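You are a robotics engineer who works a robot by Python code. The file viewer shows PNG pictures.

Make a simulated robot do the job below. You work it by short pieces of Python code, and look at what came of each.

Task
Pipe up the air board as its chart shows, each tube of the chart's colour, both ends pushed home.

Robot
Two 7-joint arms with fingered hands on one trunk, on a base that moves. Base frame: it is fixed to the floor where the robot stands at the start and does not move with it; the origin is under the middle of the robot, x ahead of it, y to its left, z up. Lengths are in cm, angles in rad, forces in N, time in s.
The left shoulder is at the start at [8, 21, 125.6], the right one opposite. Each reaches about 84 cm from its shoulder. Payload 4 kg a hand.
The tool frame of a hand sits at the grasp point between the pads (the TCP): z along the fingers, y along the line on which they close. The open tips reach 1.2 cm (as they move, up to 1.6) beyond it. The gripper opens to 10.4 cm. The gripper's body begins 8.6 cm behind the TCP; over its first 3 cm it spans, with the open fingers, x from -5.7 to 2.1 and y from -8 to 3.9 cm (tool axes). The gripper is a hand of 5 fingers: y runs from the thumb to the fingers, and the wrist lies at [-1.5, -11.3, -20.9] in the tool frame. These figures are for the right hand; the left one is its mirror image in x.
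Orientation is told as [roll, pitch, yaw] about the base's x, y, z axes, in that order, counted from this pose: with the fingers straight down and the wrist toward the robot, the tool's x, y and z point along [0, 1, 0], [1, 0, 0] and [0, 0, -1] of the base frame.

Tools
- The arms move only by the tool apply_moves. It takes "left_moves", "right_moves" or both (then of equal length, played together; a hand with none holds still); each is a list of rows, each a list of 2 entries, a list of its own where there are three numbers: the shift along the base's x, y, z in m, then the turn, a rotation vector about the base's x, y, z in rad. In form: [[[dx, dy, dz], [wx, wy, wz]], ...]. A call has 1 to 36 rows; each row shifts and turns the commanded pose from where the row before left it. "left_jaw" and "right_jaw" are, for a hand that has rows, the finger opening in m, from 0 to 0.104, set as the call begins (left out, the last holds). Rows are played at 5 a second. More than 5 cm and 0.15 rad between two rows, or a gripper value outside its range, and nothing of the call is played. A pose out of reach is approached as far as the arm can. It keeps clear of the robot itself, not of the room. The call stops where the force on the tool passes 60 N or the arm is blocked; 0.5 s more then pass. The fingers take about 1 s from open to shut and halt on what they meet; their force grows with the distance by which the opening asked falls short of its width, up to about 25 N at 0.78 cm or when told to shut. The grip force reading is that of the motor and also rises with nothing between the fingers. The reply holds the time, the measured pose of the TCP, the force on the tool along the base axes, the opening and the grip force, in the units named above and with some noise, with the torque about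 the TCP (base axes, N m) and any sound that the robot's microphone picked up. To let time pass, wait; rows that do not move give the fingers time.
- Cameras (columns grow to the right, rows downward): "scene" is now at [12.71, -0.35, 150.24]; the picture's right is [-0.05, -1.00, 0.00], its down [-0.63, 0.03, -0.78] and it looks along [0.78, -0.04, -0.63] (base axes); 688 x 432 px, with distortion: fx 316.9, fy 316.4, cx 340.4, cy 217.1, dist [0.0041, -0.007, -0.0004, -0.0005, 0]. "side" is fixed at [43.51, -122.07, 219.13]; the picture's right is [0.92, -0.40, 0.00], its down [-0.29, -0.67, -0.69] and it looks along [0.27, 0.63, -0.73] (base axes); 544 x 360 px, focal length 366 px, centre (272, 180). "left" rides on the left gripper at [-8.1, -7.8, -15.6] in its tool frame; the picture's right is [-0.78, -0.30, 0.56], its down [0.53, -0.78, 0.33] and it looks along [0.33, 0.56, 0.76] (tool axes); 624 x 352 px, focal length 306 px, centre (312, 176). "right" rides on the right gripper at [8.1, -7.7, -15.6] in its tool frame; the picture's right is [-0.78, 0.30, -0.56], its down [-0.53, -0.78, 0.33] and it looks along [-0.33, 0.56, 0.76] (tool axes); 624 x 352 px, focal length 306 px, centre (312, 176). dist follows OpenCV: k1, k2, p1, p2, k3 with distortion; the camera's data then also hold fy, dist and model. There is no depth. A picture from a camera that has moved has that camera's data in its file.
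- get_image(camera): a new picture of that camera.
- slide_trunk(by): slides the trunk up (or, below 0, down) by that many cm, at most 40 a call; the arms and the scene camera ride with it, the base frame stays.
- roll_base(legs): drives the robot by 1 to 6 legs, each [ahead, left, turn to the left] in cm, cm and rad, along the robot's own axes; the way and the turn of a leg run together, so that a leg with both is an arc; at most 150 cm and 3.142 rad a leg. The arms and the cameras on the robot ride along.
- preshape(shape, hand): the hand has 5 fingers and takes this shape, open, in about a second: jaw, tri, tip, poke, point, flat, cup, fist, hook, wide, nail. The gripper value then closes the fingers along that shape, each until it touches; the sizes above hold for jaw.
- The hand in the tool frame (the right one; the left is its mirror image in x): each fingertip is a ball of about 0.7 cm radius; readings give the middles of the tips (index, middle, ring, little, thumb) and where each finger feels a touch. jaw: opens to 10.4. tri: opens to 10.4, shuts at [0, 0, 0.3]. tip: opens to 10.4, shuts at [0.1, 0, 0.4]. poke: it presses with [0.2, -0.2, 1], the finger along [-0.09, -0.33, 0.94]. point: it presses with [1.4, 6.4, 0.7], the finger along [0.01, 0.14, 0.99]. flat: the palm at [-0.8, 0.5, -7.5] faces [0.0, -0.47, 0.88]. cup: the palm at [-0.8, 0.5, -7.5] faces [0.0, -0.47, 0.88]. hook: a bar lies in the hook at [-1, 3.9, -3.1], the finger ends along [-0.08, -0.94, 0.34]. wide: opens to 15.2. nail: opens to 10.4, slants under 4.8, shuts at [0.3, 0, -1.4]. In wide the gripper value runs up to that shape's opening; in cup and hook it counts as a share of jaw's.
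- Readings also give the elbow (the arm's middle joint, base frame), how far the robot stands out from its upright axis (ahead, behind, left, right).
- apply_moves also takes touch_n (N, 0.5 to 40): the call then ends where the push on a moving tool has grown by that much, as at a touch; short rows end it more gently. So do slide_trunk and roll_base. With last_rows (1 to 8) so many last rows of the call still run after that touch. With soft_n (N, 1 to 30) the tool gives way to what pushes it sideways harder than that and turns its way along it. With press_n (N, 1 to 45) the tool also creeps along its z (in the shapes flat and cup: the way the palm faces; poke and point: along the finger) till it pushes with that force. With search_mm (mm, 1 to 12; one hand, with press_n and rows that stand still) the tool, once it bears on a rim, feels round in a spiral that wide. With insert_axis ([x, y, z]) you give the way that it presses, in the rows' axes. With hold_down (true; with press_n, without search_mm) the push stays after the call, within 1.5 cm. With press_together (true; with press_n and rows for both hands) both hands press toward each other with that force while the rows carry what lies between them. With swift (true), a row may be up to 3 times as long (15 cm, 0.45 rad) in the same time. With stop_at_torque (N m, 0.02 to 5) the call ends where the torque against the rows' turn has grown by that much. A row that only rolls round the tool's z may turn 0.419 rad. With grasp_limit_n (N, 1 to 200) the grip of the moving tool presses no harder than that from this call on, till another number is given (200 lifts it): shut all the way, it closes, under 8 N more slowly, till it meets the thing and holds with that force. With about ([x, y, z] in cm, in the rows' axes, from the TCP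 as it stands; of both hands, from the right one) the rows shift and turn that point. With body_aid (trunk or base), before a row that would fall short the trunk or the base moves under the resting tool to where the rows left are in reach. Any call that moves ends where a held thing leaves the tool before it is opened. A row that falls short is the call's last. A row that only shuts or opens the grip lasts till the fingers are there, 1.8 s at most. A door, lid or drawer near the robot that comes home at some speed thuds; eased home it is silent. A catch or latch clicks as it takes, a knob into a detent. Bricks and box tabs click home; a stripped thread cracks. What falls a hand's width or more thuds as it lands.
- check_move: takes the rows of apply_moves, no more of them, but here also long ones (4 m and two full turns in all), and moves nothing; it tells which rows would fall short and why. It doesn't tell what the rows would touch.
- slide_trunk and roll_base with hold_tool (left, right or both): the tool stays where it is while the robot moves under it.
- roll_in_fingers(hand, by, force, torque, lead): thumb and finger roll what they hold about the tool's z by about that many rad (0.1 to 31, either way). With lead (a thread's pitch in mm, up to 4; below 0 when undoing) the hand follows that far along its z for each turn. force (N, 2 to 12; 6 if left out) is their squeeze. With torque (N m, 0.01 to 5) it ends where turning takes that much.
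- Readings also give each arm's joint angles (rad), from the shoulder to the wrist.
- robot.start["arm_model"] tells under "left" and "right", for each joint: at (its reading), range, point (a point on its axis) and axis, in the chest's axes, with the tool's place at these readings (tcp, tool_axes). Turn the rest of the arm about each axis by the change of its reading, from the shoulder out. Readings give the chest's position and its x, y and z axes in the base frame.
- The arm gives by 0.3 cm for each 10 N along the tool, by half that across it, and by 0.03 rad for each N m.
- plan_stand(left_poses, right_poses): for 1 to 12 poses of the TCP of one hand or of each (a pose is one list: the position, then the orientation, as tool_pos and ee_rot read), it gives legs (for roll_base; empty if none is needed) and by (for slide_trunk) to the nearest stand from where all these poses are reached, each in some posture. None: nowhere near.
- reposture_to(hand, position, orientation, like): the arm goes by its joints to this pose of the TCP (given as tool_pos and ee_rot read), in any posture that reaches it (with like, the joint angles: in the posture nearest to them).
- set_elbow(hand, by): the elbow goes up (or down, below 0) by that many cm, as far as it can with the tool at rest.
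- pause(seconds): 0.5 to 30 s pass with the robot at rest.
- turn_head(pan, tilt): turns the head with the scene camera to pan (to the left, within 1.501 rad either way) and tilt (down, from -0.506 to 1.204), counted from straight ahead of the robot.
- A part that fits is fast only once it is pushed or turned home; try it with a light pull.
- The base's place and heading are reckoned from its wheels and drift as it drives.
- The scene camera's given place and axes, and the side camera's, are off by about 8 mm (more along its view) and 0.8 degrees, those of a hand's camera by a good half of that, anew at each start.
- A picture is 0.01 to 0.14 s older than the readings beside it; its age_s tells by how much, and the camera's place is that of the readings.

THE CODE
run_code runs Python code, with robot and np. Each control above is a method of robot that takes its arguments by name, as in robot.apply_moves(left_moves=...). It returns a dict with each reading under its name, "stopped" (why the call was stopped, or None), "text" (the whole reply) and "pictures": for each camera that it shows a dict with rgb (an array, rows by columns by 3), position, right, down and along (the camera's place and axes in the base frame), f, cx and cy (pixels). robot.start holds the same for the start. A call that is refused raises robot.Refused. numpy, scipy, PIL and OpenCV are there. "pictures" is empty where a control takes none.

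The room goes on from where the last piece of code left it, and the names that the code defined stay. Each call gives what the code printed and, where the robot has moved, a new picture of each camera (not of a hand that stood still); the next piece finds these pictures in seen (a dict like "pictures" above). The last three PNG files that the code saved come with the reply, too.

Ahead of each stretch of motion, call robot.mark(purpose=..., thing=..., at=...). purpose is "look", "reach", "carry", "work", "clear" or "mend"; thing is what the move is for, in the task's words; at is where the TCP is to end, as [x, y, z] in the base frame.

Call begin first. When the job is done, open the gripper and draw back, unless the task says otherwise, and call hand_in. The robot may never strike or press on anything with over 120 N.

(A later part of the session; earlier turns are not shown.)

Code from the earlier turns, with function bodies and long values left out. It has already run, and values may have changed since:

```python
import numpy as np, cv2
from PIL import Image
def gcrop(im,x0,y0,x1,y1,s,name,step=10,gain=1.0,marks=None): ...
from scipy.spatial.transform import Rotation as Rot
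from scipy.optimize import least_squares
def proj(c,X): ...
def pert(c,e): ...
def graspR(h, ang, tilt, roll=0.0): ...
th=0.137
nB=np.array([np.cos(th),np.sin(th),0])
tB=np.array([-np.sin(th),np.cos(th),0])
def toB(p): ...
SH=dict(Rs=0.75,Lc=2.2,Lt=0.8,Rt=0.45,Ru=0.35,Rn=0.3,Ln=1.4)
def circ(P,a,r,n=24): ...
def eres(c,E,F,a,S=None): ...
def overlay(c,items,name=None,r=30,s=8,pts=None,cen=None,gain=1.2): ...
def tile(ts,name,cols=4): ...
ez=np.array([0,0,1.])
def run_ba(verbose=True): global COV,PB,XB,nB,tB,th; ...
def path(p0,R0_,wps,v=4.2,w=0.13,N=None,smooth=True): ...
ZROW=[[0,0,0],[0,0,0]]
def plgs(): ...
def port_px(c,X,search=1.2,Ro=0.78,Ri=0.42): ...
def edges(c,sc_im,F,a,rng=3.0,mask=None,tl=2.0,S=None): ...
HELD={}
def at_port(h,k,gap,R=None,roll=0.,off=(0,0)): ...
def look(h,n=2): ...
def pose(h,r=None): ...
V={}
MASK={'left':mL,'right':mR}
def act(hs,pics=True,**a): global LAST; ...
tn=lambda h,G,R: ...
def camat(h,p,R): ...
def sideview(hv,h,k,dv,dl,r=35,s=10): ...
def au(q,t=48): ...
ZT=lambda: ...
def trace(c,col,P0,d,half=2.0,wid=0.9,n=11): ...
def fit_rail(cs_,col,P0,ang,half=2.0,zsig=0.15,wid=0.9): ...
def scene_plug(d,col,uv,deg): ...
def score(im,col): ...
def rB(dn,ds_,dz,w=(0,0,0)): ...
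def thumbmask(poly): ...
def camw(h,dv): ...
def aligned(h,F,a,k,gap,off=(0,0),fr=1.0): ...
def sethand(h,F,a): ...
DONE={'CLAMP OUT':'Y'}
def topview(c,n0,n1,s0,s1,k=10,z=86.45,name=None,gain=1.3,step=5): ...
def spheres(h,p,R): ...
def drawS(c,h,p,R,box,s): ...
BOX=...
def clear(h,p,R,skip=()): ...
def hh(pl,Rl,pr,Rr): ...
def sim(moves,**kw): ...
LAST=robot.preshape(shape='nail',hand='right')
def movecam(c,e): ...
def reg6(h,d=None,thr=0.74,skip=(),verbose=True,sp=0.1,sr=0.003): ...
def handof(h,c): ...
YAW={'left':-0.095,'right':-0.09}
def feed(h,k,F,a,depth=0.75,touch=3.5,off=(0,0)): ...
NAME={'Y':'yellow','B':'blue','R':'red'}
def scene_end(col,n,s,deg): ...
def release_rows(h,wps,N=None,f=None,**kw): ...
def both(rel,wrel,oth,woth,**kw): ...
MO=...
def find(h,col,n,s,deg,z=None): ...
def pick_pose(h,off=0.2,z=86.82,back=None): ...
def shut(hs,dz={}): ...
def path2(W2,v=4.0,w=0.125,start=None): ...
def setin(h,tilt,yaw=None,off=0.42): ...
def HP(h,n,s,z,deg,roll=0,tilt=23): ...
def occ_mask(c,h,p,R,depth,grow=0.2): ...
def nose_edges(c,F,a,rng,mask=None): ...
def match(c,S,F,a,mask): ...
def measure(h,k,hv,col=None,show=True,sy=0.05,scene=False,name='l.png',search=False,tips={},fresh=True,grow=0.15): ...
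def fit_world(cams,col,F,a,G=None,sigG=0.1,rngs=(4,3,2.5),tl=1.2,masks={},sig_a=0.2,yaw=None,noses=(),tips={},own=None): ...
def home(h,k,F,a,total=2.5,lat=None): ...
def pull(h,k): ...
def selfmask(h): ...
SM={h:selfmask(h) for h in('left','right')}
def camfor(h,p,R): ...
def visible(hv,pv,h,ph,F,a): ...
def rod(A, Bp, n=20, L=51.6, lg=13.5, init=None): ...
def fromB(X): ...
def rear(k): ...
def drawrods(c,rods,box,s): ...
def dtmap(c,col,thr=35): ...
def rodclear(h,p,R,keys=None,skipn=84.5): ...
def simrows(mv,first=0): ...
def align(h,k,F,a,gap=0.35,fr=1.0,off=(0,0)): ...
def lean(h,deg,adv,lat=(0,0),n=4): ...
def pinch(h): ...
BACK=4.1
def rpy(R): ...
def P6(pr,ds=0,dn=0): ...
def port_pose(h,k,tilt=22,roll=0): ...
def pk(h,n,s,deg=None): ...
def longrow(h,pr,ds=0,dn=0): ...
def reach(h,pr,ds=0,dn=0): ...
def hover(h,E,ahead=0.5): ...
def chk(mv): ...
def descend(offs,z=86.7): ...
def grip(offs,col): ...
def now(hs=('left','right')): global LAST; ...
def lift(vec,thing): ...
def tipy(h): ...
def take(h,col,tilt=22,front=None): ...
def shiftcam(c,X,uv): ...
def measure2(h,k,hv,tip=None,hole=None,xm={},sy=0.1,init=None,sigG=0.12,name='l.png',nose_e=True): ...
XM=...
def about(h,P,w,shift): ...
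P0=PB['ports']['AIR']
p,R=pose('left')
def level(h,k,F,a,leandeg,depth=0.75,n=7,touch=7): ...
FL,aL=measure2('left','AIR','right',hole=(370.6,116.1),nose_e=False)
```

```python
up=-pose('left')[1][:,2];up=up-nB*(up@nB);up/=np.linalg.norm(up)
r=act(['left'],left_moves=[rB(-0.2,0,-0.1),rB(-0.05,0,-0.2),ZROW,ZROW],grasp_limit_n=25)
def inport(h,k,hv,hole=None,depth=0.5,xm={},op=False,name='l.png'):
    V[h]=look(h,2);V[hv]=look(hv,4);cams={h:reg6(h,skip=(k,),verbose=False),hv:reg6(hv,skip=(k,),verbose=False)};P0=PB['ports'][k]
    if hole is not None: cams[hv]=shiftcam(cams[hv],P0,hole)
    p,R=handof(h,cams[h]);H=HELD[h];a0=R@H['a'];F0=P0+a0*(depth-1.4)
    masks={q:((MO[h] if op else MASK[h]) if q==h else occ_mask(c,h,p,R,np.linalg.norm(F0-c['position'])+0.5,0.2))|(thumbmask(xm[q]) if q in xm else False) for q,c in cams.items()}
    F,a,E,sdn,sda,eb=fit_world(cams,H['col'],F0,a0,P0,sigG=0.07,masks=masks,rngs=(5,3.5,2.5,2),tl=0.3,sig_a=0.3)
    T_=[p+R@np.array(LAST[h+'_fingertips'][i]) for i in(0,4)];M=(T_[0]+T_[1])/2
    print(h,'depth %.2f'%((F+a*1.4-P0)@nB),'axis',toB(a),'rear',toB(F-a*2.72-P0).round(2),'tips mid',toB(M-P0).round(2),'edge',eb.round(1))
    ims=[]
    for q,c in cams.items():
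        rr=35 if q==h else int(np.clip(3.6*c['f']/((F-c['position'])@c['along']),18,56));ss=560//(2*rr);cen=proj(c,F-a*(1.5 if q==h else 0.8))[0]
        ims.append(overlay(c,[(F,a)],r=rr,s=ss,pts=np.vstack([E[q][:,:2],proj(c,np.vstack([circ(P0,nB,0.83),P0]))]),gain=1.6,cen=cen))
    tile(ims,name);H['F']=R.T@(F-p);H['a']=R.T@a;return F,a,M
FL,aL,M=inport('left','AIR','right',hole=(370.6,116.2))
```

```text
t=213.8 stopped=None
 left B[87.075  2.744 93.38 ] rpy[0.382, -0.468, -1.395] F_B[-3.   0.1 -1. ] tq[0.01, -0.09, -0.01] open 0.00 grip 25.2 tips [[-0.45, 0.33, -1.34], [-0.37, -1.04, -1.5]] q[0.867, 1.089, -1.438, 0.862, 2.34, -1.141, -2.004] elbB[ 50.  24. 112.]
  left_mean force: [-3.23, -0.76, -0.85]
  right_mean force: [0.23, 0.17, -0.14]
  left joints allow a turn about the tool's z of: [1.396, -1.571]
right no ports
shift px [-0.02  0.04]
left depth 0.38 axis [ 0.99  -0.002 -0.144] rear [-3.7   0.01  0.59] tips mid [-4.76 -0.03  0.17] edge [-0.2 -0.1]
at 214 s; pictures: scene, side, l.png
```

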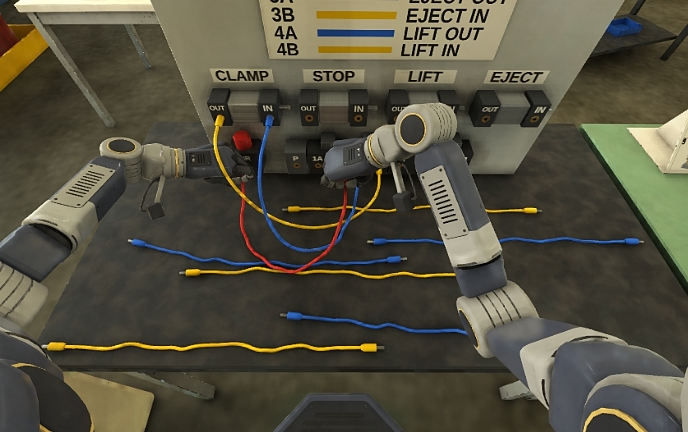

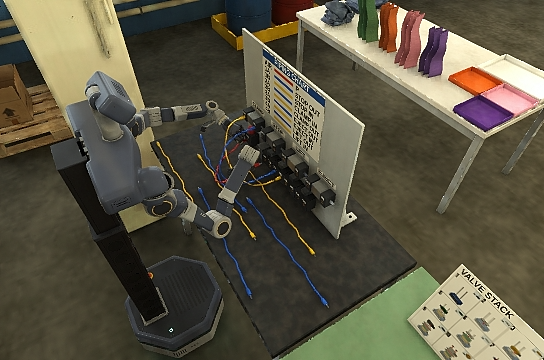

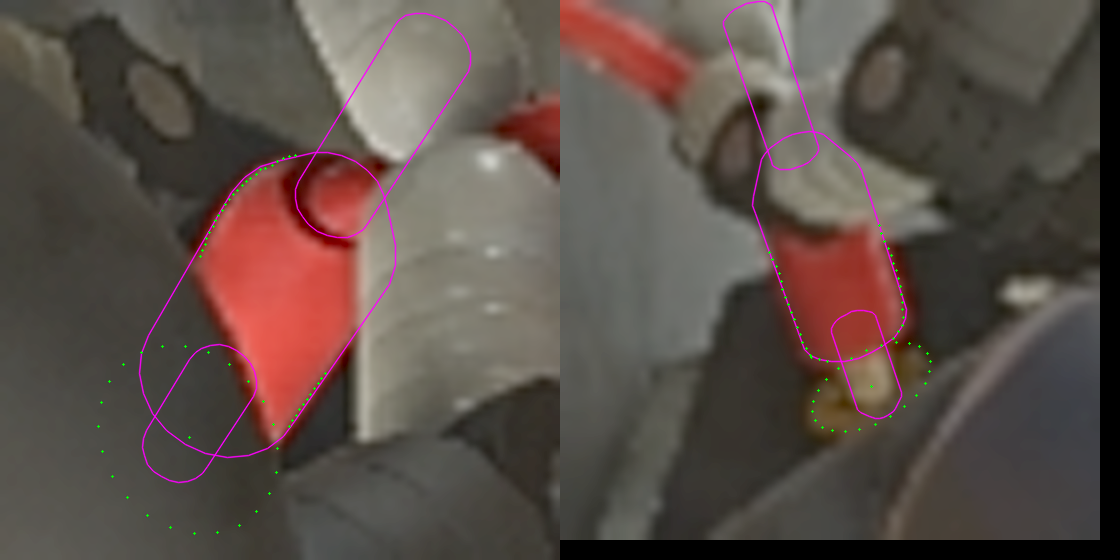

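```python
r=act(['left'],left_moves=[rB(0,0,-0.3),rB(0.1,0,-0.3),rB(0.25,0,-0.08),rB(0.25,0,0),ZROW],touch_n=6)
FL,aL,M=inport('left','AIR','right',hole=(370.6,116.2),depth=0.7)
```

```text
t=215.0 stopped=None
 left B[87.591  2.611 92.52 ] rpy[0.382, -0.468, -1.397] F_B[-6.3 -0.2  0.6] tq[0.02, -0.06, 0.01] open 0.00 grip 25.3 tips [[-0.41, 0.29, -1.33], [-0.37, -1.04, -1.5]] q[0.833, 1.08, -1.419, 0.806, 2.34, -1.157, -2.03] elbB[ 51.  23. 111.]
  left joints allow a turn about the tool's z of: [1.222, -1.571]
right no ports
shift px [-0.7  -1.98]
left depth 0.88 axis [0.994 0.072 0.08 ] rear [-3.21 -0.23 -0.28] tips mid [-4.35  0.05 -0.53] edge [-0.1 -0.1]
at 215 s; pictures: scene, left, side, l.png
```

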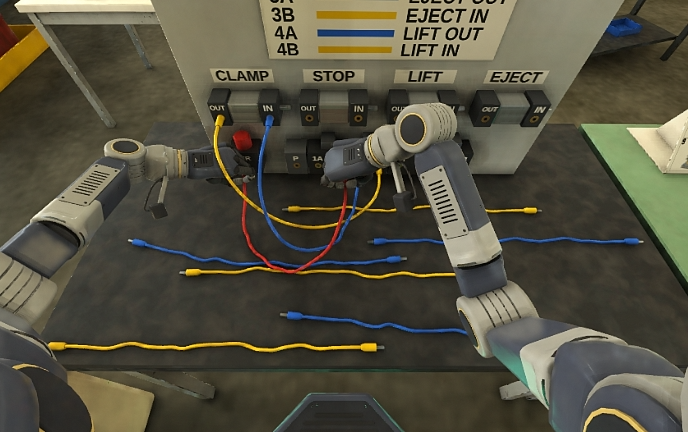

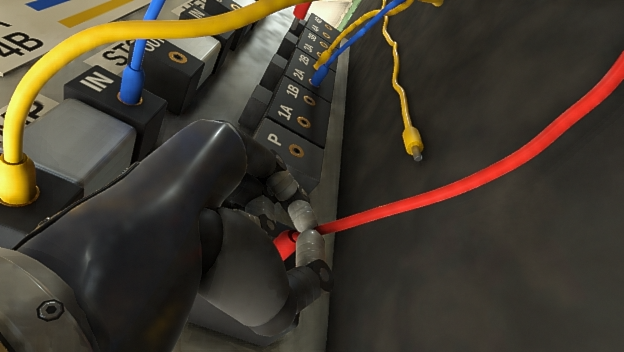

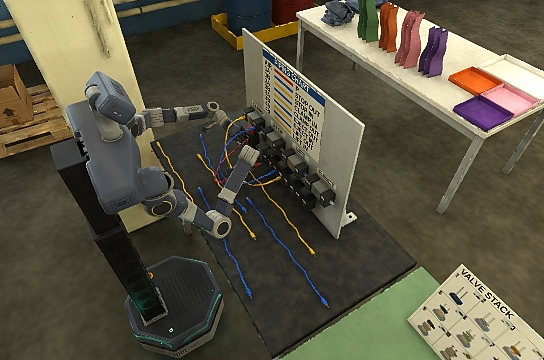

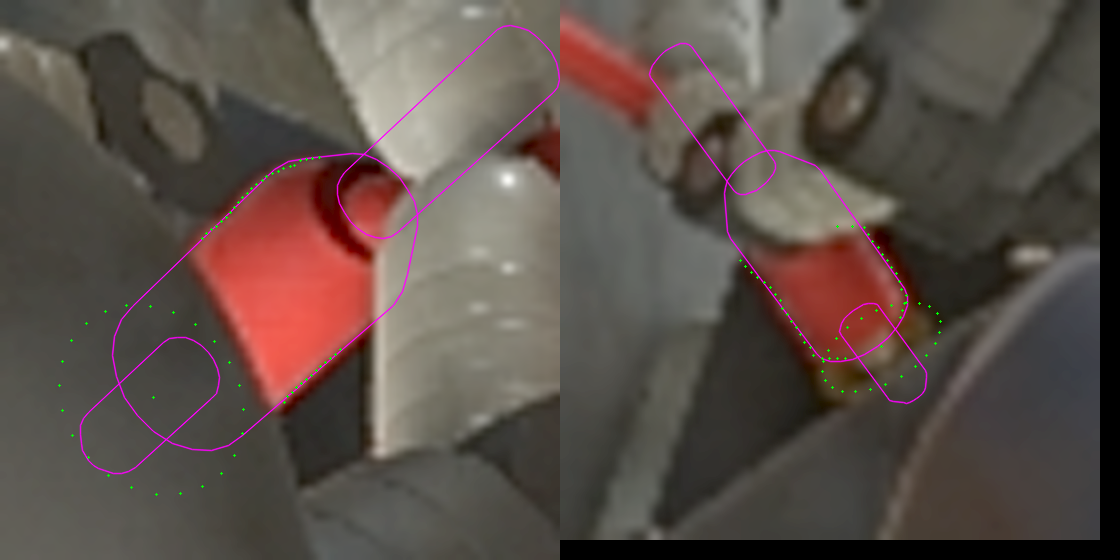

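```python
def regrip(h,k,depth,roll=0,tilt=30,z=-0.3,behind=0.7,yaw=None):
    P0=PB['ports'][k];Rn=graspR(h,th+(np.radians(3 if h=='right' else -3) if yaw is None else yaw),np.radians(tilt),np.radians(roll))
    Gn=P0-nB*(1.4-depth+2.72+behind)+ez*z;dp=pose(h)[0]-handof(h,reg6(h,verbose=False))[0]
    pn=tn(h,Gn,Rn)+dp;f=toB(np.array(LAST[h+'_force']));print('clear at home',clear(h,pn+nB*0.9,Rn).round(1)[:5])
    robot.mark(purpose='work',thing='%s tube in %s, grip behind the sleeve'%(NAME[HELD[h]['col']],k),at=pn.round(1).tolist())
    rows=[rB(f[0]/13,0,0)]+path(pose(h)[0]+nB*f[0]/13*0.35,pose(h)[1],[(pn,Rn)],N=max(3,int(np.ceil(Rot.from_matrix(Rn@pose(h)[1].T).magnitude()/0.12))+1))
    r=act([h],**{h+'_moves':rows,h+'_jaw':0.011});HELD[h]['a']=Rn.T@nB;return r
r=regrip('left','AIR',0.8,roll=-25)
FL,aL,M=inport('left','AIR','right',depth=0.75,op=True)
```

```text
clear at home [ 7.3  0.3  0.7 15.2  3.2]
t=216.4 stopped=None
 left B[87.536  2.72  92.62 ] rpy[0.522, -0.439, -1.489] F_B[-0.6 -0.1 -0.4] tq[-0.01, -0.03, 0.02] open 1.30 grip 0.1 tips [[-0.23, 1.37, -1.38], [-0.29, -1.48, -1.43]] q[0.869, 1.056, -1.414, 0.853, 2.33, -1.133, -2.157] elbB[ 50.  23. 111.]
  left joints allow a turn about the tool's z of: [1.396, -1.745]
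right no ports
left depth 1.19 axis [0.988 0.14  0.071] rear [-2.88 -0.46 -0.28] tips mid [-4.17 -0.08 -0.29] edge [-0.2 -0.1]
at 216 s; pictures: scene, left, side, l.png
```

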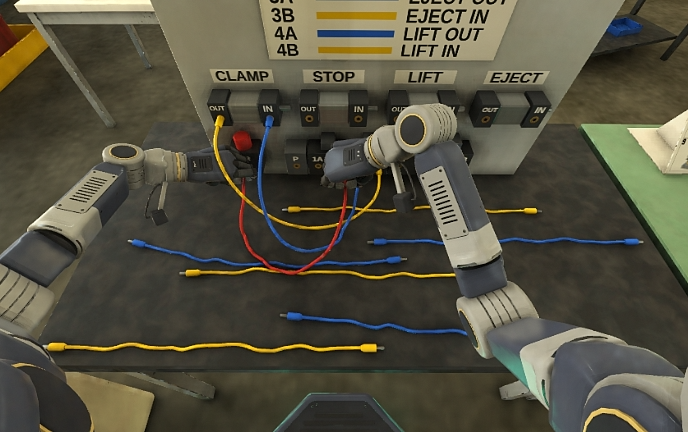

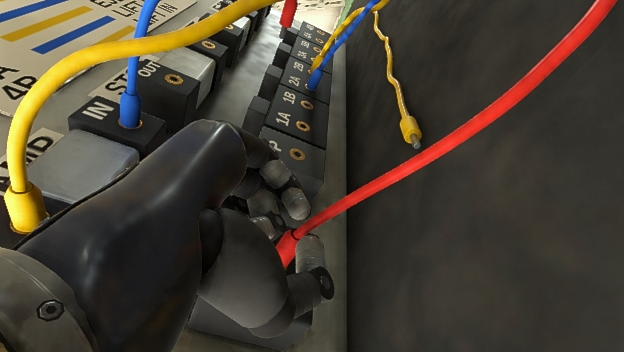

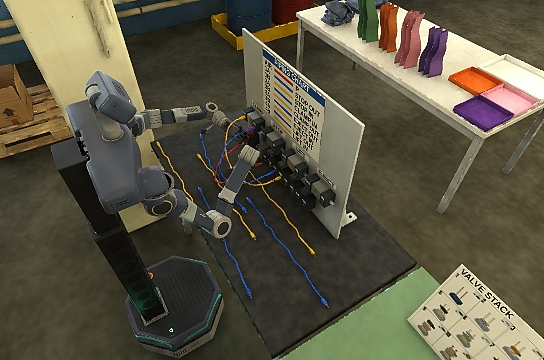

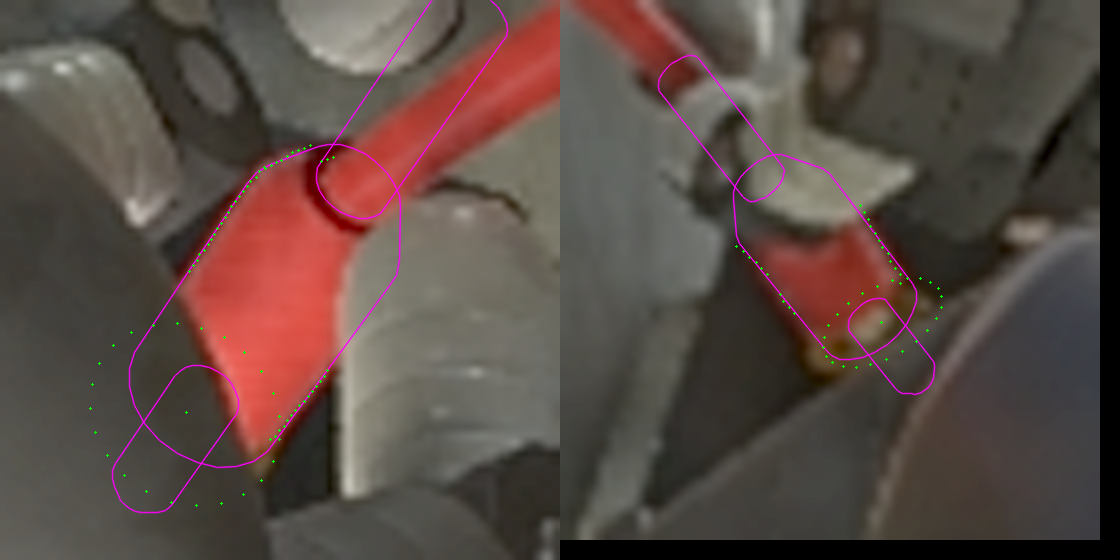

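```python
def reg6(h,d=None,thr=0.74,skip=(),verbose=True,sp=0.1,sr=0.003):
    d=d or V[h];c=pert(d,PB['E'][h]);ob={};H_,W_=c['rgb'].shape[:2];pl=[]
    for k,X in PB['ports'].items():
        if k in skip or (X-c['position'])@c['along']<5:continue
        uv=proj(c,X)[0]
        if not(0<uv[0]<W_ and 0<uv[1]<H_):continue
        if k in DONE:
            if h=='scene':continue
            E=edges(c,score(c['rgb'],DONE[k]),X+ez*0.03,nB,3.0,SM.get(h),0.2);E=E[E[:,2]==0]
            npx=2*np.pi*1.2*c['f']/np.linalg.norm(X-c['position'])/0.8
            if len(E)>0.55*npx: pl.append((X+ez*0.03,E))
        else:
            uv,q=port_px(c,X,0.6)
            if uv is not None and q>thr:ob[k]=(uv,0.15+1.5*(1-q))
    if len(ob)>=3: pl=[]
    if not ob and not pl:
        print(h,'no ports');return c
    U=np.array([v[0] for v in ob.values()]);sg=np.array([v[1] for v in ob.values()])[:,None];X=[PB['ports'][k] for k in ob]
    def res(e):
        c2=movecam(c,e[:6]);o=[e[:3]/sp,e[3:6]/sr,(e[6:]+0.3)/0.8]
        if ob:o.append(((proj(c2,X)-U)/sg).ravel())
        for i,(P,E) in enumerate(pl): o.append((eres(c2,E,P,nB)-e[6+i])/0.6/np.sqrt(len(E)/2))
        return np.concatenate(o)
    so=least_squares(res,np.zeros(6+len(pl)),loss='soft_l1',x_scale=np.r_[1,1,1,.03,.03,.03,np.ones(len(pl))*5])
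    if verbose: print(h,'reg',len(ob),'rings',len(pl),'plugs dB',toB(so.x[:3]).round(2),'mrad',(so.x[3:6]*1e3).round(1))
    return movecam(c,so.x[:6])
c=reg6('right',skip=('AIR',));print(proj(c,P0))
FL,aL,M=inport('left','AIR','right',depth=0.75,op=True)
```

```text
right reg 0 rings 3 plugs dB [0.06 0.05 0.09] mrad [ 0.7 -2.9  1. ]
[[370.161 115.976]]
left depth 0.91 axis [0.995 0.07  0.064] rear [-3.19 -0.18 -0.21] tips mid [-4.17 -0.08 -0.29] edge [-0.2  0. ]
at 216 s; pictures: l.png
```

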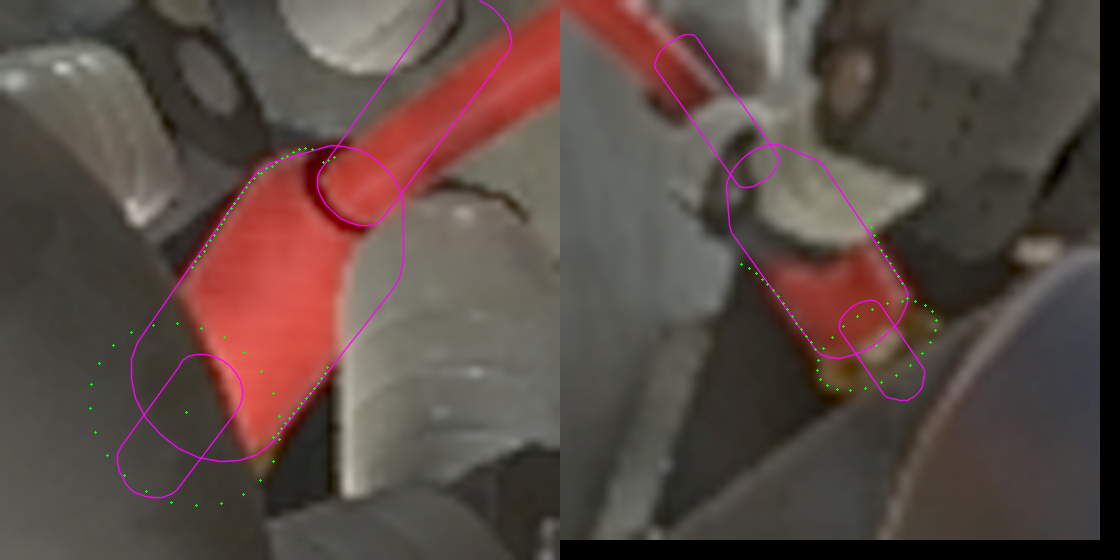

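```python
import inspect, time
names=[k for k,v in list(globals().items()) if callable(v) and getattr(v,'__module__',None) in (None,'__main__',__name__) and not k.startswith('_')]
print(names)
F,a,M=inport('left','AIR','right',op=True,depth=0.9)
print(LAST['left_opening'] if 'left_opening' in LAST else [k for k in LAST])
```

```text
['crop', 'grab', 'gcrop', 'camR', 'proj', 'ray', 'hit', 'tri', 'sheet', 'toolR', 'rpy_of', 'sleeve_c', 'tips', 'pert', 'pk', 'unpack', 'res', 'FK', 'IK', 'graspR', 'toB', 'swivel_scan', 'score', 'circ', 'hull', 'parts', 'sdist', 'samp', 'edges', 'eres', 'avec', 'fit_table', 'overlay', 'tile', 'init_from_px', 'port_px', 'add_view', 'mkP', 'viewcam', 'ba_res', 'run_ba', 'W', 'pose', 'path', 'brief', 'rows_for', 'go', 'plgs', 'known_res', 'toT', 'tcp', 'thumbmask', 'insR', 'mid', 'at_port', 'cpose', 'look', 'act', 'Tw', 'tipsW', 'toolcam', 'hand_pose', 'fit_hand', 'hp', 'refit', 'register', 'nose', 'quick', 'tn', 'hn', 'plug_world', 'camat', 'sideview', 'au', 'ZT', 'trace', 'fit_rail', 'scene_plug', 'rB', 'camw', 'fit_world', 'aligned', 'sethand', 'measure', 'topview', 'spheres', 'drawS', 'clear', 'hh', 'sim', 'take', 'movecam', 'reg6', 'handof', 'feed', 'pull', 'scene_end', 'release_rows', 'both', 'simrows', 'find', 'pick_pose', 'descend', 'shut', 'lift', 'path2', 'setin', 'HP', 'occ_mask', 'nose_edges', 'match', 'home', 'selfmask', 'camfor', 'visible', 'rod', 'fromB', 'rear', 'drawrods', 'dtmap', 'rodclear', 'align', 'lean', 'pinch', 'rpy', 'P6', 'port_pose', 'longrow', 'reach', 'hover', 'chk', 'findE', 'grip', 'now', 'tipy', 'shiftcam', 'measure2', 'about', 'level', 'inport', 'regrip']
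left depth 0.89 axis [0.995 0.077 0.066] rear [-3.21 -0.19 -0.21] tips mid [-4.17 -0.08 -0.29] edge [-0.2  0. ]
1.3
at 216 s; pictures: l.png
```

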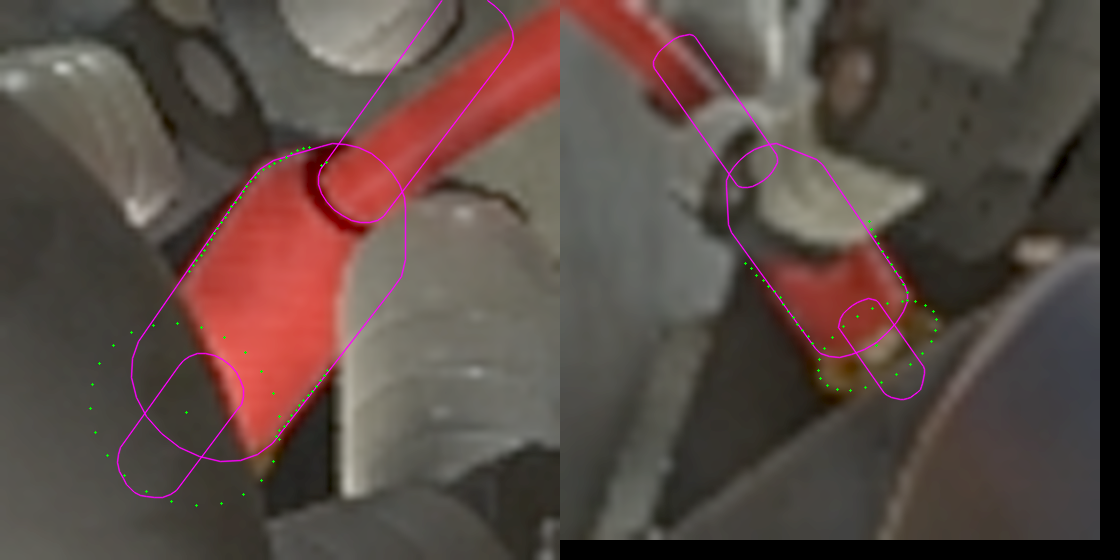

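```python
h='left';k='AIR'
robot.mark(purpose='work',thing='red tube in AIR, push home',at=(pose(h)[0]+nB*1.0).round(1).tolist())
r=act([h],left_moves=[rB(0.35,-0.1,-0.05)],pics=False)
r=act([h],left_moves=[ZROW]*2,left_jaw=0.0,grasp_limit_n=25)
F,a,M=inport('left','AIR','right',depth=0.9)
```

```text
t=217.0 stopped=None
 left B[88.076  2.684 92.59 ] rpy[0.522, -0.439, -1.489] F_B[ 0.2  1.  -0.4] tq[0.0, 0.02, 0.04] open 1.30 grip 0.0 tips [[-0.23, 1.37, -1.38], [-0.29, -1.48, -1.43]] q[0.853, 1.058, -1.407, 0.833, 2.334, -1.138, -2.162] elbB[ 50.  23. 111.]
  left joints allow a turn about the tool's z of: [1.396, -1.745]
t=218.5 stopped=None
 left B[87.933  2.674 92.77 ] rpy[0.522, -0.439, -1.487] F_B[0.  0.1 2.5] tq[0.02, 0.05, -0.02] open 0.14 grip 11.2 tips [[-0.58, 0.68, -1.35], [-0.33, -1.02, -1.52]] q[0.853, 1.059, -1.407, 0.834, 2.334, -1.138, -2.161] elbB[ 50.  23. 111.]
  left_mean force: [-0.26, 0.12, 0.84]
  right_mean force: [-0.12, 0.01, -0.06]
  left joints allow a turn about the tool's z of: [1.396, -1.745]
left depth 0.83 axis [0.995 0.039 0.09 ] rear [-3.27 -0.07 -0.3 ] tips mid [-4.03 -0.08 -0.43] edge [-0.2 -0. ]
at 218 s; pictures: scene, left, side, l.png
```

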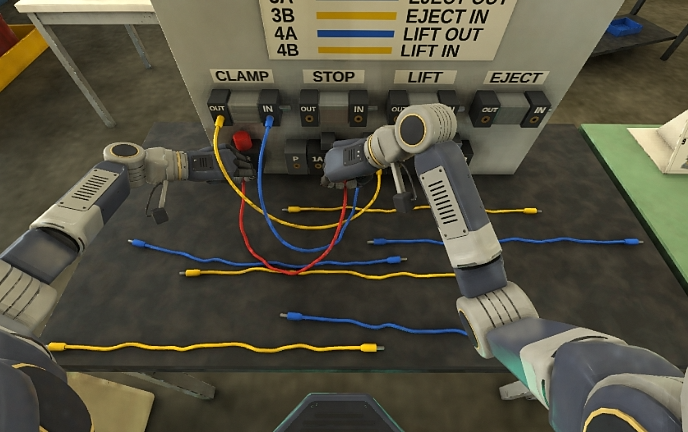

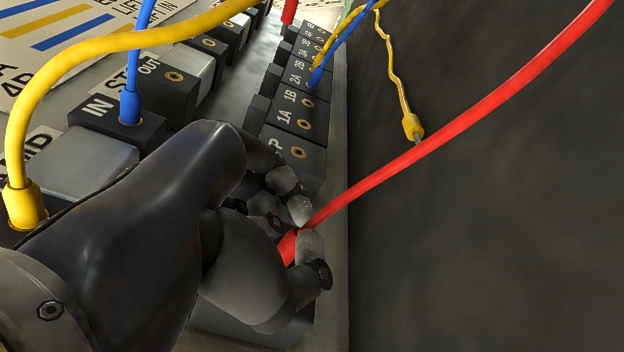

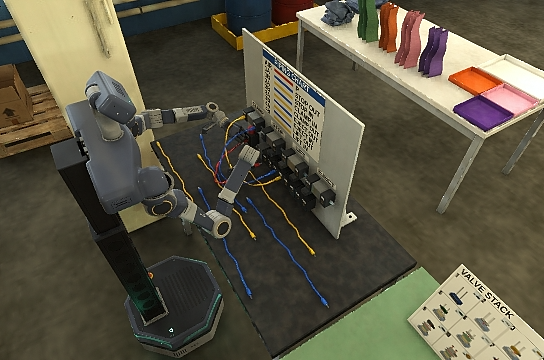

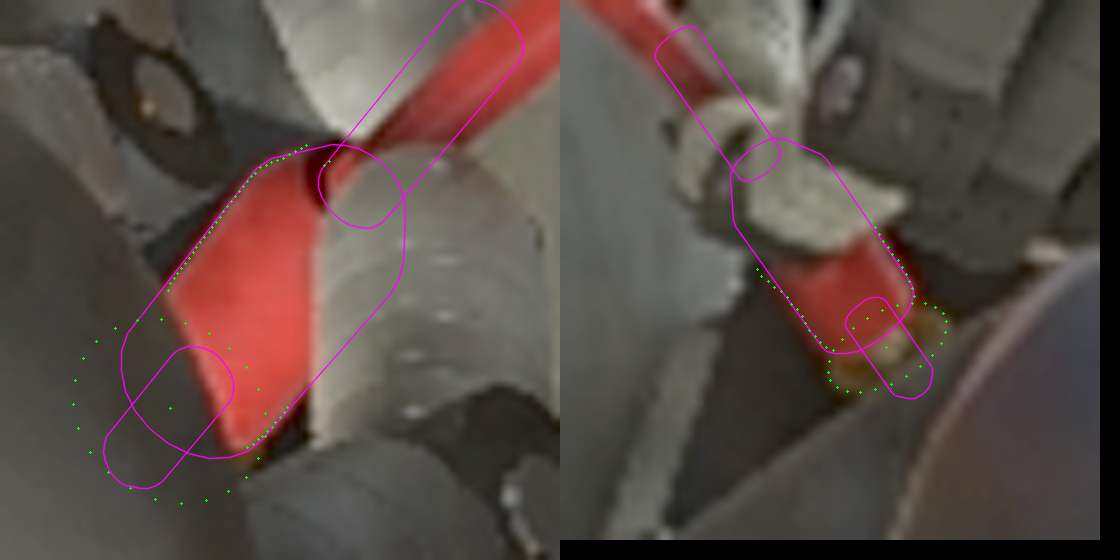

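```python
r=act([h],left_moves=[rB(0.1,0.07,0.3)]+[rB(0.3,0,0)]*7+[ZROW]*2,touch_n=25.0,grasp_limit_n=25)
print(r.get('heard'))
```

```text
t=220.7 stopped=stopped in row 9 (left hand): the force on the tool changed by as much as was asked; the commanded pose now lies on the row's line, as far along as the tool got
 left B[88.764  2.548 92.81 ] rpy[0.517, -0.44, -1.501] F_B[-9.9  1.2  2.3] tq[-0.01, -0.06, 0.1] open 0.38 grip 25.3 tips [[-0.36, 0.63, -1.49], [-0.29, -1.03, -1.55]] q[0.796, 1.068, -1.367, 0.752, 2.328, -1.18, -2.178] elbB[ 51.  22. 111.]
  left_touch: [[0.0, 0.3, -1.31], None, None, None, [0.05, -0.46, -1.42]]
  left joints allow a turn about the tool's z of: [1.222, -1.745]
  heard: snap
  stopped in row 9 (left hand): the force on the tool changed by as much as was asked; the commanded pose now lies on the row's line, as far along as the tool got
snap
at 221 s; pictures: scene, left, side
```

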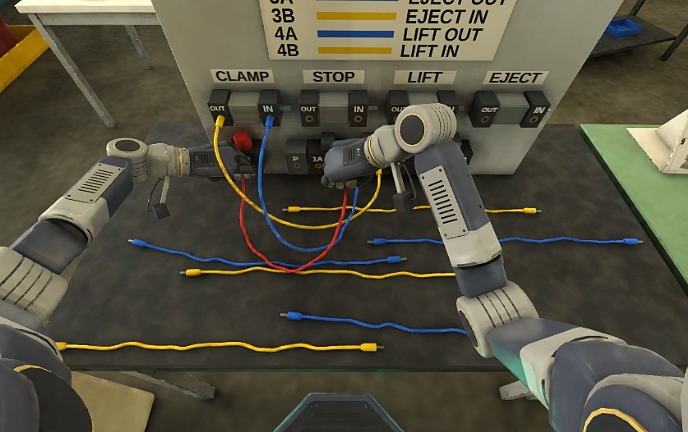

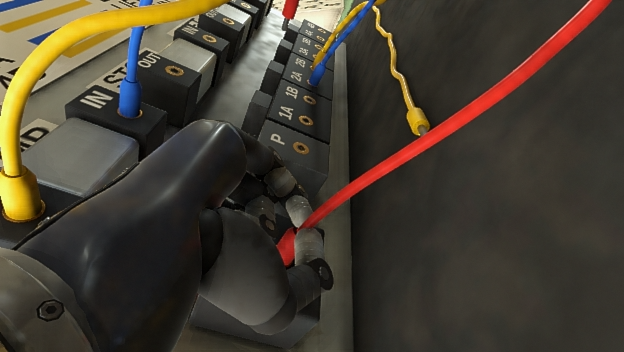

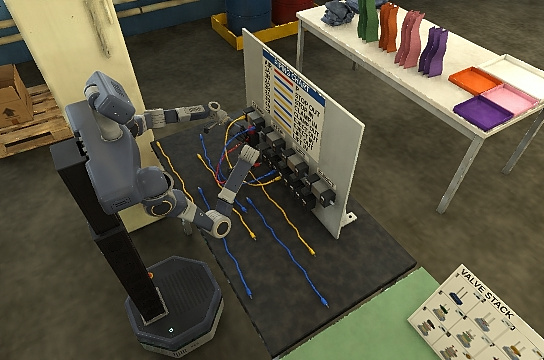

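```python
r=pull('left','AIR')
F,a,M=inport('left','AIR','right',depth=1.2)
```

```text
t=221.9 stopped=None
 left B[88.173  2.58  92.69 ] rpy[0.516, -0.441, -1.493] F_B[7.8 2.3 2.4] tq[-0.01, 0.1, -0.06] open 0.12 grip 24.7 tips [[-0.36, 0.67, -1.34], [-0.29, -0.97, -1.4]] q[0.836, 1.056, -1.375, 0.815, 2.309, -1.161, -2.154] elbB[ 50.  23. 111.]
  left_mean force: [6.65, 2.22, 2.24]
  right_mean force: [-0.3, 0.28, -0.46]
  left joints allow a turn about the tool's z of: [1.222, -1.745]
left depth 1.46 axis [0.991 0.102 0.083] rear [-2.62 -0.21 -0.25] tips mid [-3.55 -0.16 -0.34] edge [-0.2  0. ]
at 222 s; pictures: scene, left, side, l.png
```

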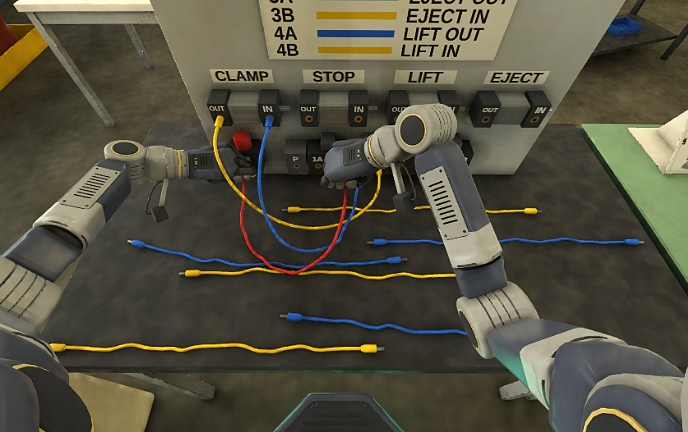

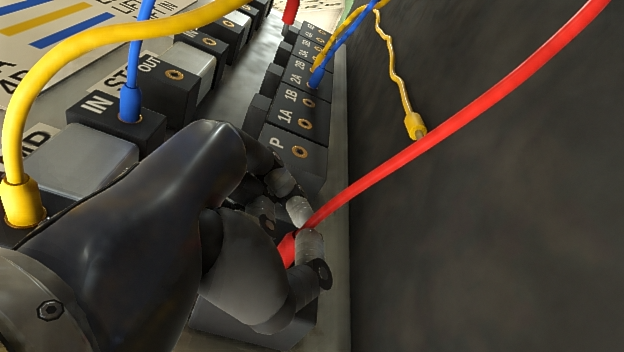

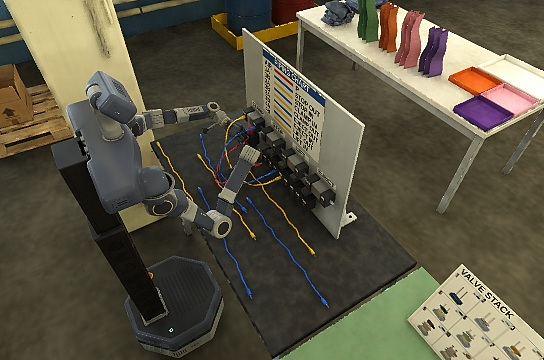

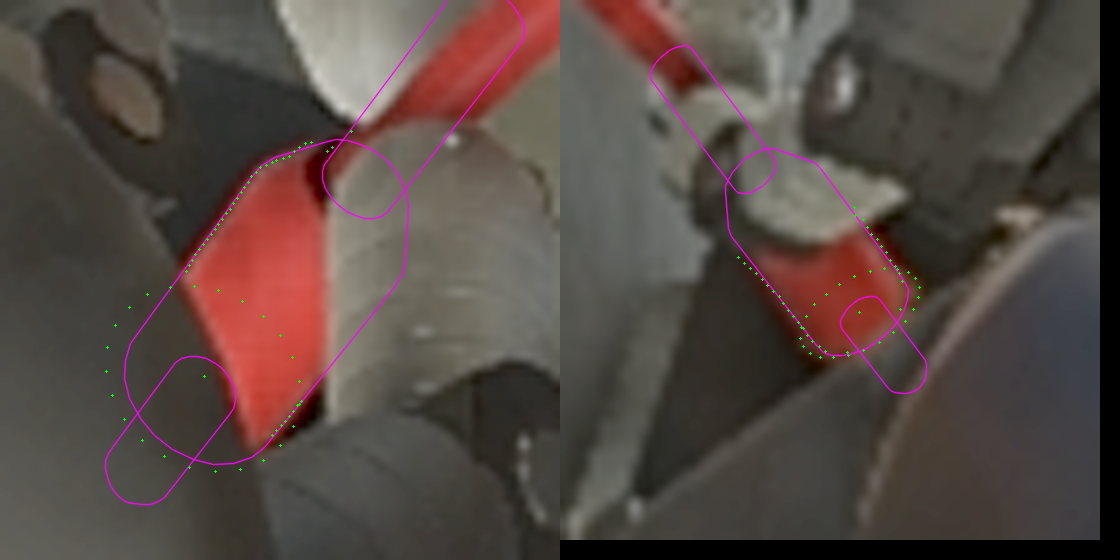

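```python
DONE['AIR']='R'
print(HELD['right'], YAW, BACK, SH)
```

```text
{'x': array([ 0.344, -0.069, -0.167,  0.359,  4.124]), 'col': 'R', 'F': array([-3.501, -0.453,  0.306]), 'a': array([-0.939, -0.069,  0.337])} {'left': -0.095, 'right': -0.09} 4.1 {'Rs': 0.69, 'Lc': 2.2, 'Lt': 0.52, 'Rt': 0.43, 'Ru': 0.3, 'Rn': 0.3, 'Ln': 1.4}
at 222 s; pictures: none, as the robot has not moved
```

```python
print(toB(pose('left')[0]),toB(pose('right')[0]))
k='P'
for ro in (0,10,20,30):
    pr=at_port('right',k,2.0,roll=np.radians(ro));ph=at_port('right',k,-1.4,roll=np.radians(ro))
    print(ro,clear('right',*ph).round(1),rodclear('right',*ph),rodclear('right',*pr),reach('right',ph)[:60])
    for pv in [HP('left',84.5,12.5,99.5,0,-20,17),HP('left',84,12.5,97,0,-20,17),HP('left',82,12.5,99.5,0,-10,17),HP('left',84.5,14,99.5,0,-25,25)]:
        print('   ',visible('left',pv,'right',pr,PB['ports'][k]-nB*3.4,nB),clear('left',*pv).round(1)[:7].min(),'%.1f'%hh(*pv,*pr))
```

```text
[88.318  2.654 92.731] [ 80.411 -19.686  98.761]
0 [ 0.7  5.4  7.   5.1  1.9  5.5  7.5 11.1 14.2  3.1  9.9  7.7] {'Y1': 7.9, '2A': 3.2} {'Y1': 5.3, '2A': 3.0} every row is in reach
    ([1, 1, 1, 1, 1, 1], array([321., 126.]), 'dist 38 elev 23 az 24') 4.7 14.0
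    ([1, 1, 1, 1, 1, 1], array([302., 119.]), 'dist 37 elev 19 az 25') 6.0 13.8
    ([1, 1, 1, 1, 0, 0], array([285., 123.]), 'dist 38 elev 26 az 29') 5.9 13.4
    ([1, 1, 1, 1, 1, 1], array([346., 119.]), 'dist 39 elev 18 az 26') 6.5 15.6
10 [ 0.8  6.1  7.7  4.1  2.   5.5  7.5 12.3 13.2  4.   8.9  8.4] {'Y1': 8.6, '2A': 4.4} {'Y1': 6.0, '2A': 3.4} every row is in reach
    ([1, 1, 1, 1, 1, 1], array([321., 126.]), 'dist 38 elev 23 az 24') 4.7 14.9
    ([1, 1, 1, 1, 1, 1], array([302., 119.]), 'dist 37 elev 19 az 25') 6.0 14.2
    ([1, 1, 1, 1, 1, 1], array([285., 123.]), 'dist 38 elev 26 az 29') 5.9 14.3
    ([1, 1, 1, 1, 1, 1], array([346., 119.]), 'dist 39 elev 18 az 26') 6.5 16.5
20 [ 0.7  6.9  8.4  3.2  2.3  5.5  7.4 13.6 10.9  5.2  7.9  9.1] {'Y1': 8.2, '2A': 5.2} {'Y1': 6.4, '2A': 4.2} every row is in reach
    ([1, 1, 1, 1, 1, 1], array([321., 126.]), 'dist 38 elev 23 az 24') 4.7 15.3
    ([1, 1, 1, 1, 1, 1], array([302., 119.]), 'dist 37 elev 19 az 25') 6.0 14.7
    ([1, 1, 1, 1, 1, 1], array([285., 123.]), 'dist 38 elev 26 az 29') 5.9 14.7
    ([1, 1, 1, 1, 1, 1], array([346., 119.]), 'dist 39 elev 18 az 26') 6.5 16.9
30 [ 0.6  7.5  9.1  2.7  2.8  5.5  7.  14.2  8.   6.3  6.7  9.3] {'Y1': 6.1, '2A': 6.1} {'Y1': 6.7, '2A': 5.2} every row is in reach
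    ([1, 1, 1, 1, 1, 1], array([321., 126.]), 'dist 38 elev 23 az 24') 4.7 15.8
    ([1, 1, 1, 1, 1, 1], array([302., 119.]), 'dist 37 elev 19 az 25') 6.0 15.2
    ([1, 1, 1, 1, 1, 1], array([285., 123.]), 'dist 38 elev 26 az 29') 5.9 15.1
    ([1, 1, 1, 1, 1, 1], array([346., 119.]), 'dist 39 elev 18 az 26') 6.5 17.4
at 222 s; pictures: scene, side
```

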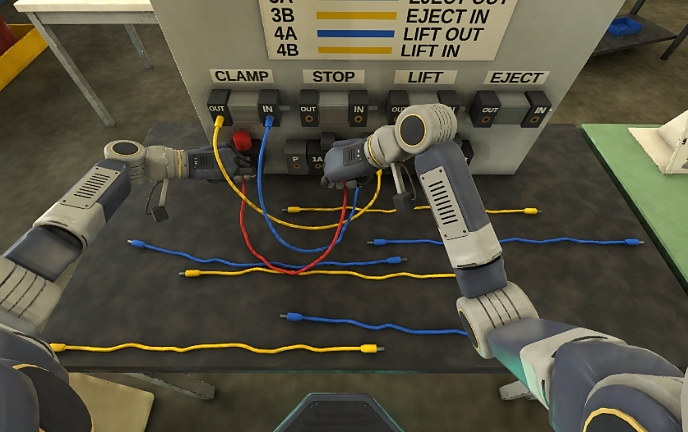

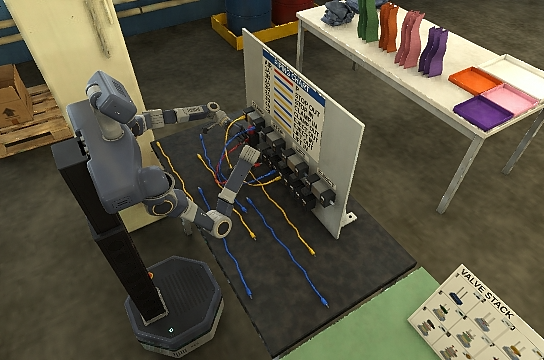

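```python
V['right']=look('right',2)
Image.fromarray(np.hstack([take('right','R',tilt=20),gcrop(V['right']['rgb'],250,170,370,290,4,None,gain=1.5)])).save('l.png')
pr=at_port('right','P',2.0,roll=np.radians(10))
pv=HP('left',84.5,12.5,99,0,-20,17)
mv=both('left',[HP('left',85.5,8,97.5,0,-25,24),pv],'right',[(pr[0]-nB*3+ez*2.0-tB*2,pr[1]),pr],v=2.6,w=0.08)
simrows(mv)
```

```text
right in hand: tilt,yaw [21.3 -3.2] y,off,front,edge [-0.23  0.35  4.18 -0.19]
left board 0.1 table 6.5 plugs -0.2 rods {'Y1': (1.0, 3), '2A': (7.1, 3)} step 2.6 0.068
right board 4.2 table 7.5 plugs 5.1 rods {'Y1': (4.7, 5), '2A': (2.9, 6)} step 2.2 0.034
hands 10.7; 9 rows: every row is in reach
at 222 s; pictures: scene, side, l.png
```

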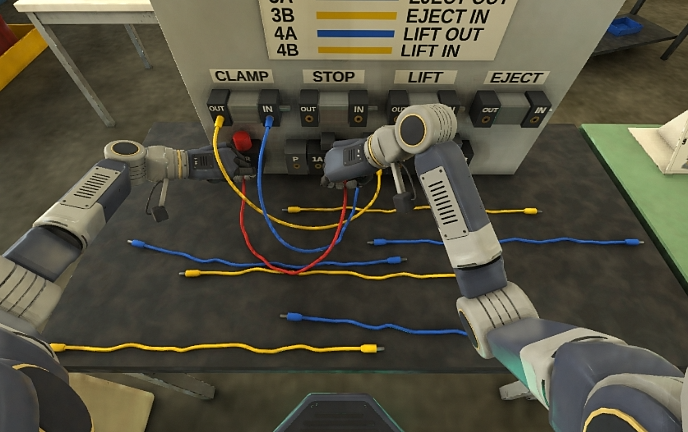

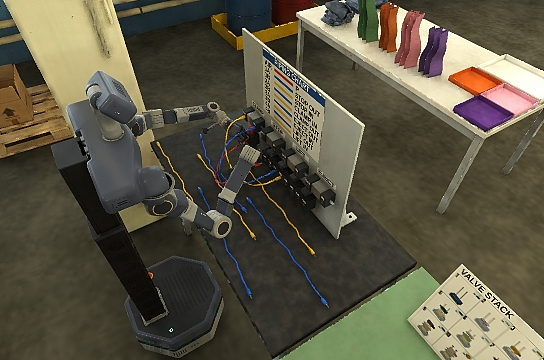

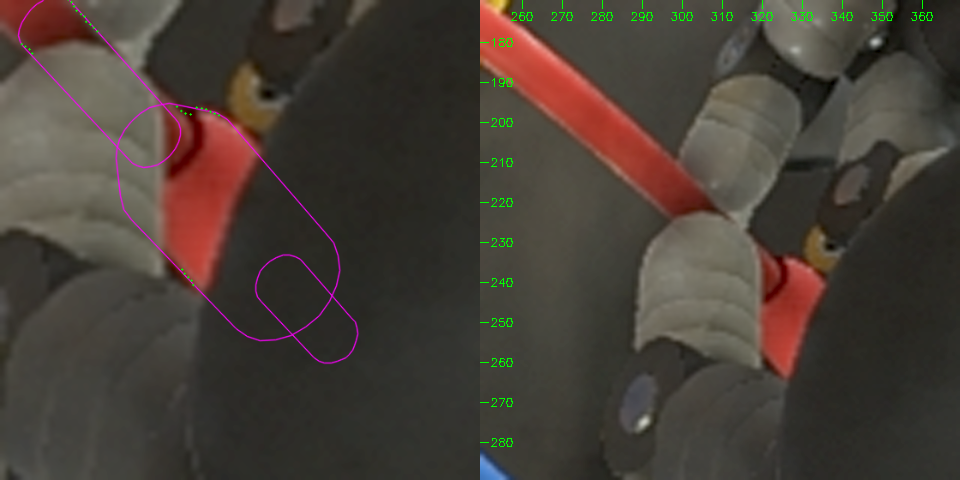

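```python
def release_rows(h,wps,N=None,f=None,up=2.4,back=0.7,**kw):
    p,R=pose(h)
    if f is None: f=toB(np.array(LAST.get(h+'_mean force',LAST[h+'_force'])))[0]
    un=max(f,0)/13;u=-R[:,2]+nB*(R[:,2]@nB);u/=np.linalg.norm(u)
    return [rB(un,0,0),ZROW]+path(p+nB*un*0.35,R,[(p+u*up-nB*back,R)]+wps,N=N,**kw)
print(BOX)
mv=both('left',[HP('left',85.2,8.5,97.3,0,-25,24),pv],'right',[(pr[0]-nB*3+ez*2.0-tB*2,pr[1]),pr],v=2.6,w=0.08)
simrows(mv)
p,R=pose('left')
for row in mv['left_moves']:
    p=p+np.array(row[0])*100;R=Rot.from_rotvec(row[1]).as_matrix()@R;print(toB(p).round(1),clear('left',p,R).round(1),rodclear('left',p,R))
```

```text
[(90.8, 96, -49.7, -6.1, 91.2, 98.4), (90.8, 96, 0.3, 6.3, 91.2, 98.05), (91.5, 95.3, 1.7, 5.0, 98.0, 101.2), (91.8, 96, -47, -14, 98.4, 100.4), (90.8, 96, -60.8, 7.6, 105.8, 111.1), (95.8, 100, -68, 16, 86, 160), (48, 120, -200, 38, 70, 86.05)]
left board 0.1 table 6.5 plugs -0.2 rods {'Y1': (1.7, 3), '2A': (8.0, 2)} step 2.8 0.070
right board 4.2 table 7.5 plugs 5.1 rods {'Y1': (4.7, 5), '2A': (3.0, 5)} step 2.5 0.039
hands 11.7; 8 rows: every row is in reach
[88.8  2.7 92.7] [ 7.2  0.1  0.6 15.1  3.1  4.9  6.5  3.4 27.6  9.1 22.9 -0.2] {'Y1': 3.3, '2A': 8.5}
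[88.8  2.7 92.7] [ 7.2  0.1  0.6 15.1  3.1  4.9  6.5  3.4 27.6  9.1 22.9 -0.2] {'Y1': 3.3, '2A': 8.5}
[88.4  3.2 94.1] [ 7.9  1.3  1.1 15.7  2.3  5.4  7.9  2.2 28.3  8.9 23.6  0.4] {'Y1': 2.5, '2A': 8.0}
[87.4  4.8 95.4] [ 9.8  2.6  2.  17.5  2.3  6.1  9.3  1.7 30.3  9.5 25.6  2.2] {'Y1': 1.7, '2A': 8.7}
[86.5  7.4 96.1] [12.4  4.1  3.7 20.1  2.9  6.7 10.   3.4 32.9 11.4 28.3  4.5] {'Y1': 2.7, '2A': 10.2}
[85.9  9.6 96.9] [14.6  5.4  5.2 22.2  3.6  6.9 11.   4.6 35.2 12.9 30.6  6.5] {'Y1': 4.2, '2A': 11.7}
[85.6 11.2 97.5] [16.1  6.5  6.4 23.7  4.3  6.9 11.7  5.3 36.8 14.  32.2  8. ] {'Y1': 5.1, '2A': 12.9}
[85.5 12.  97.8] [16.8  7.   6.9 24.3  4.6  6.9 12.   5.7 37.5 14.5 32.9  8.7] {'Y1': 5.5, '2A': 13.5}
at 222 s; pictures: scene, side
```

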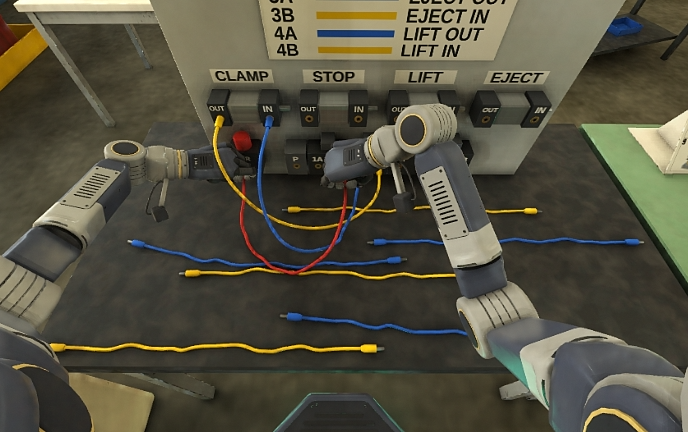

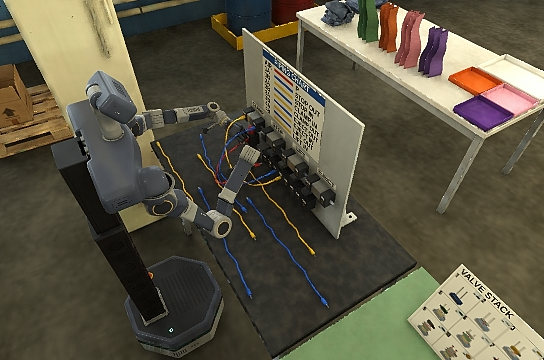

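```python
robot.mark(purpose='carry',thing='red tube to P',at=pr[0].round(1).tolist())
r=act(['left','right'],**mv,left_jaw=0.013)
F,a=measure('right','P','left',search=True)
```

```text
t=223.9 stopped=None
 left B[85.234 12.01  97.8  ] rpy[0.294, -0.352, -1.433] F_B[ 0.4 -0.4 -0.1] tq[0.0, 0.02, 0.04] open 1.41 grip 0.1 tips [[-0.31, 1.34, -1.44], [-0.16, -1.4, -1.53]] q[0.908, 1.267, -1.428, 0.719, 2.309, -1.428, -1.972] elbB[ 51.  26. 117.]
 right B[84.015 -8.278 93.44 ] rpy[-0.383, -0.172, 1.767] F_B[ 0.6 -0.1  0.3] tq[0.01, -0.02, 0.0] open 0.00 grip 3.5 tips [[0.32, 0.55, -1.36], [0.31, -1.11, -1.44]] q[-0.134, 0.737, -0.421, 1.117, 0.888, -1.122, -1.278] elbB[ 53. -38. 103.]
  left joints allow a turn about the tool's z of: [1.047, -1.571]
  right joints allow a turn about the tool's z of: [3.665, -1.396]
search [ 6.1 24.  -1.1  4.5]
right nose-port [-1.9   0.3  -0.05] axis [ 0.997  0.047 -0.057] sd [0.05 0.08 0.04] edge [-0.2 -0.1] behind 4.36 tilt 25.1 yaw -1.1 Gres [ 0.05 -0.07  0.09]
at 224 s; pictures: scene, right, left, side, l.png
```

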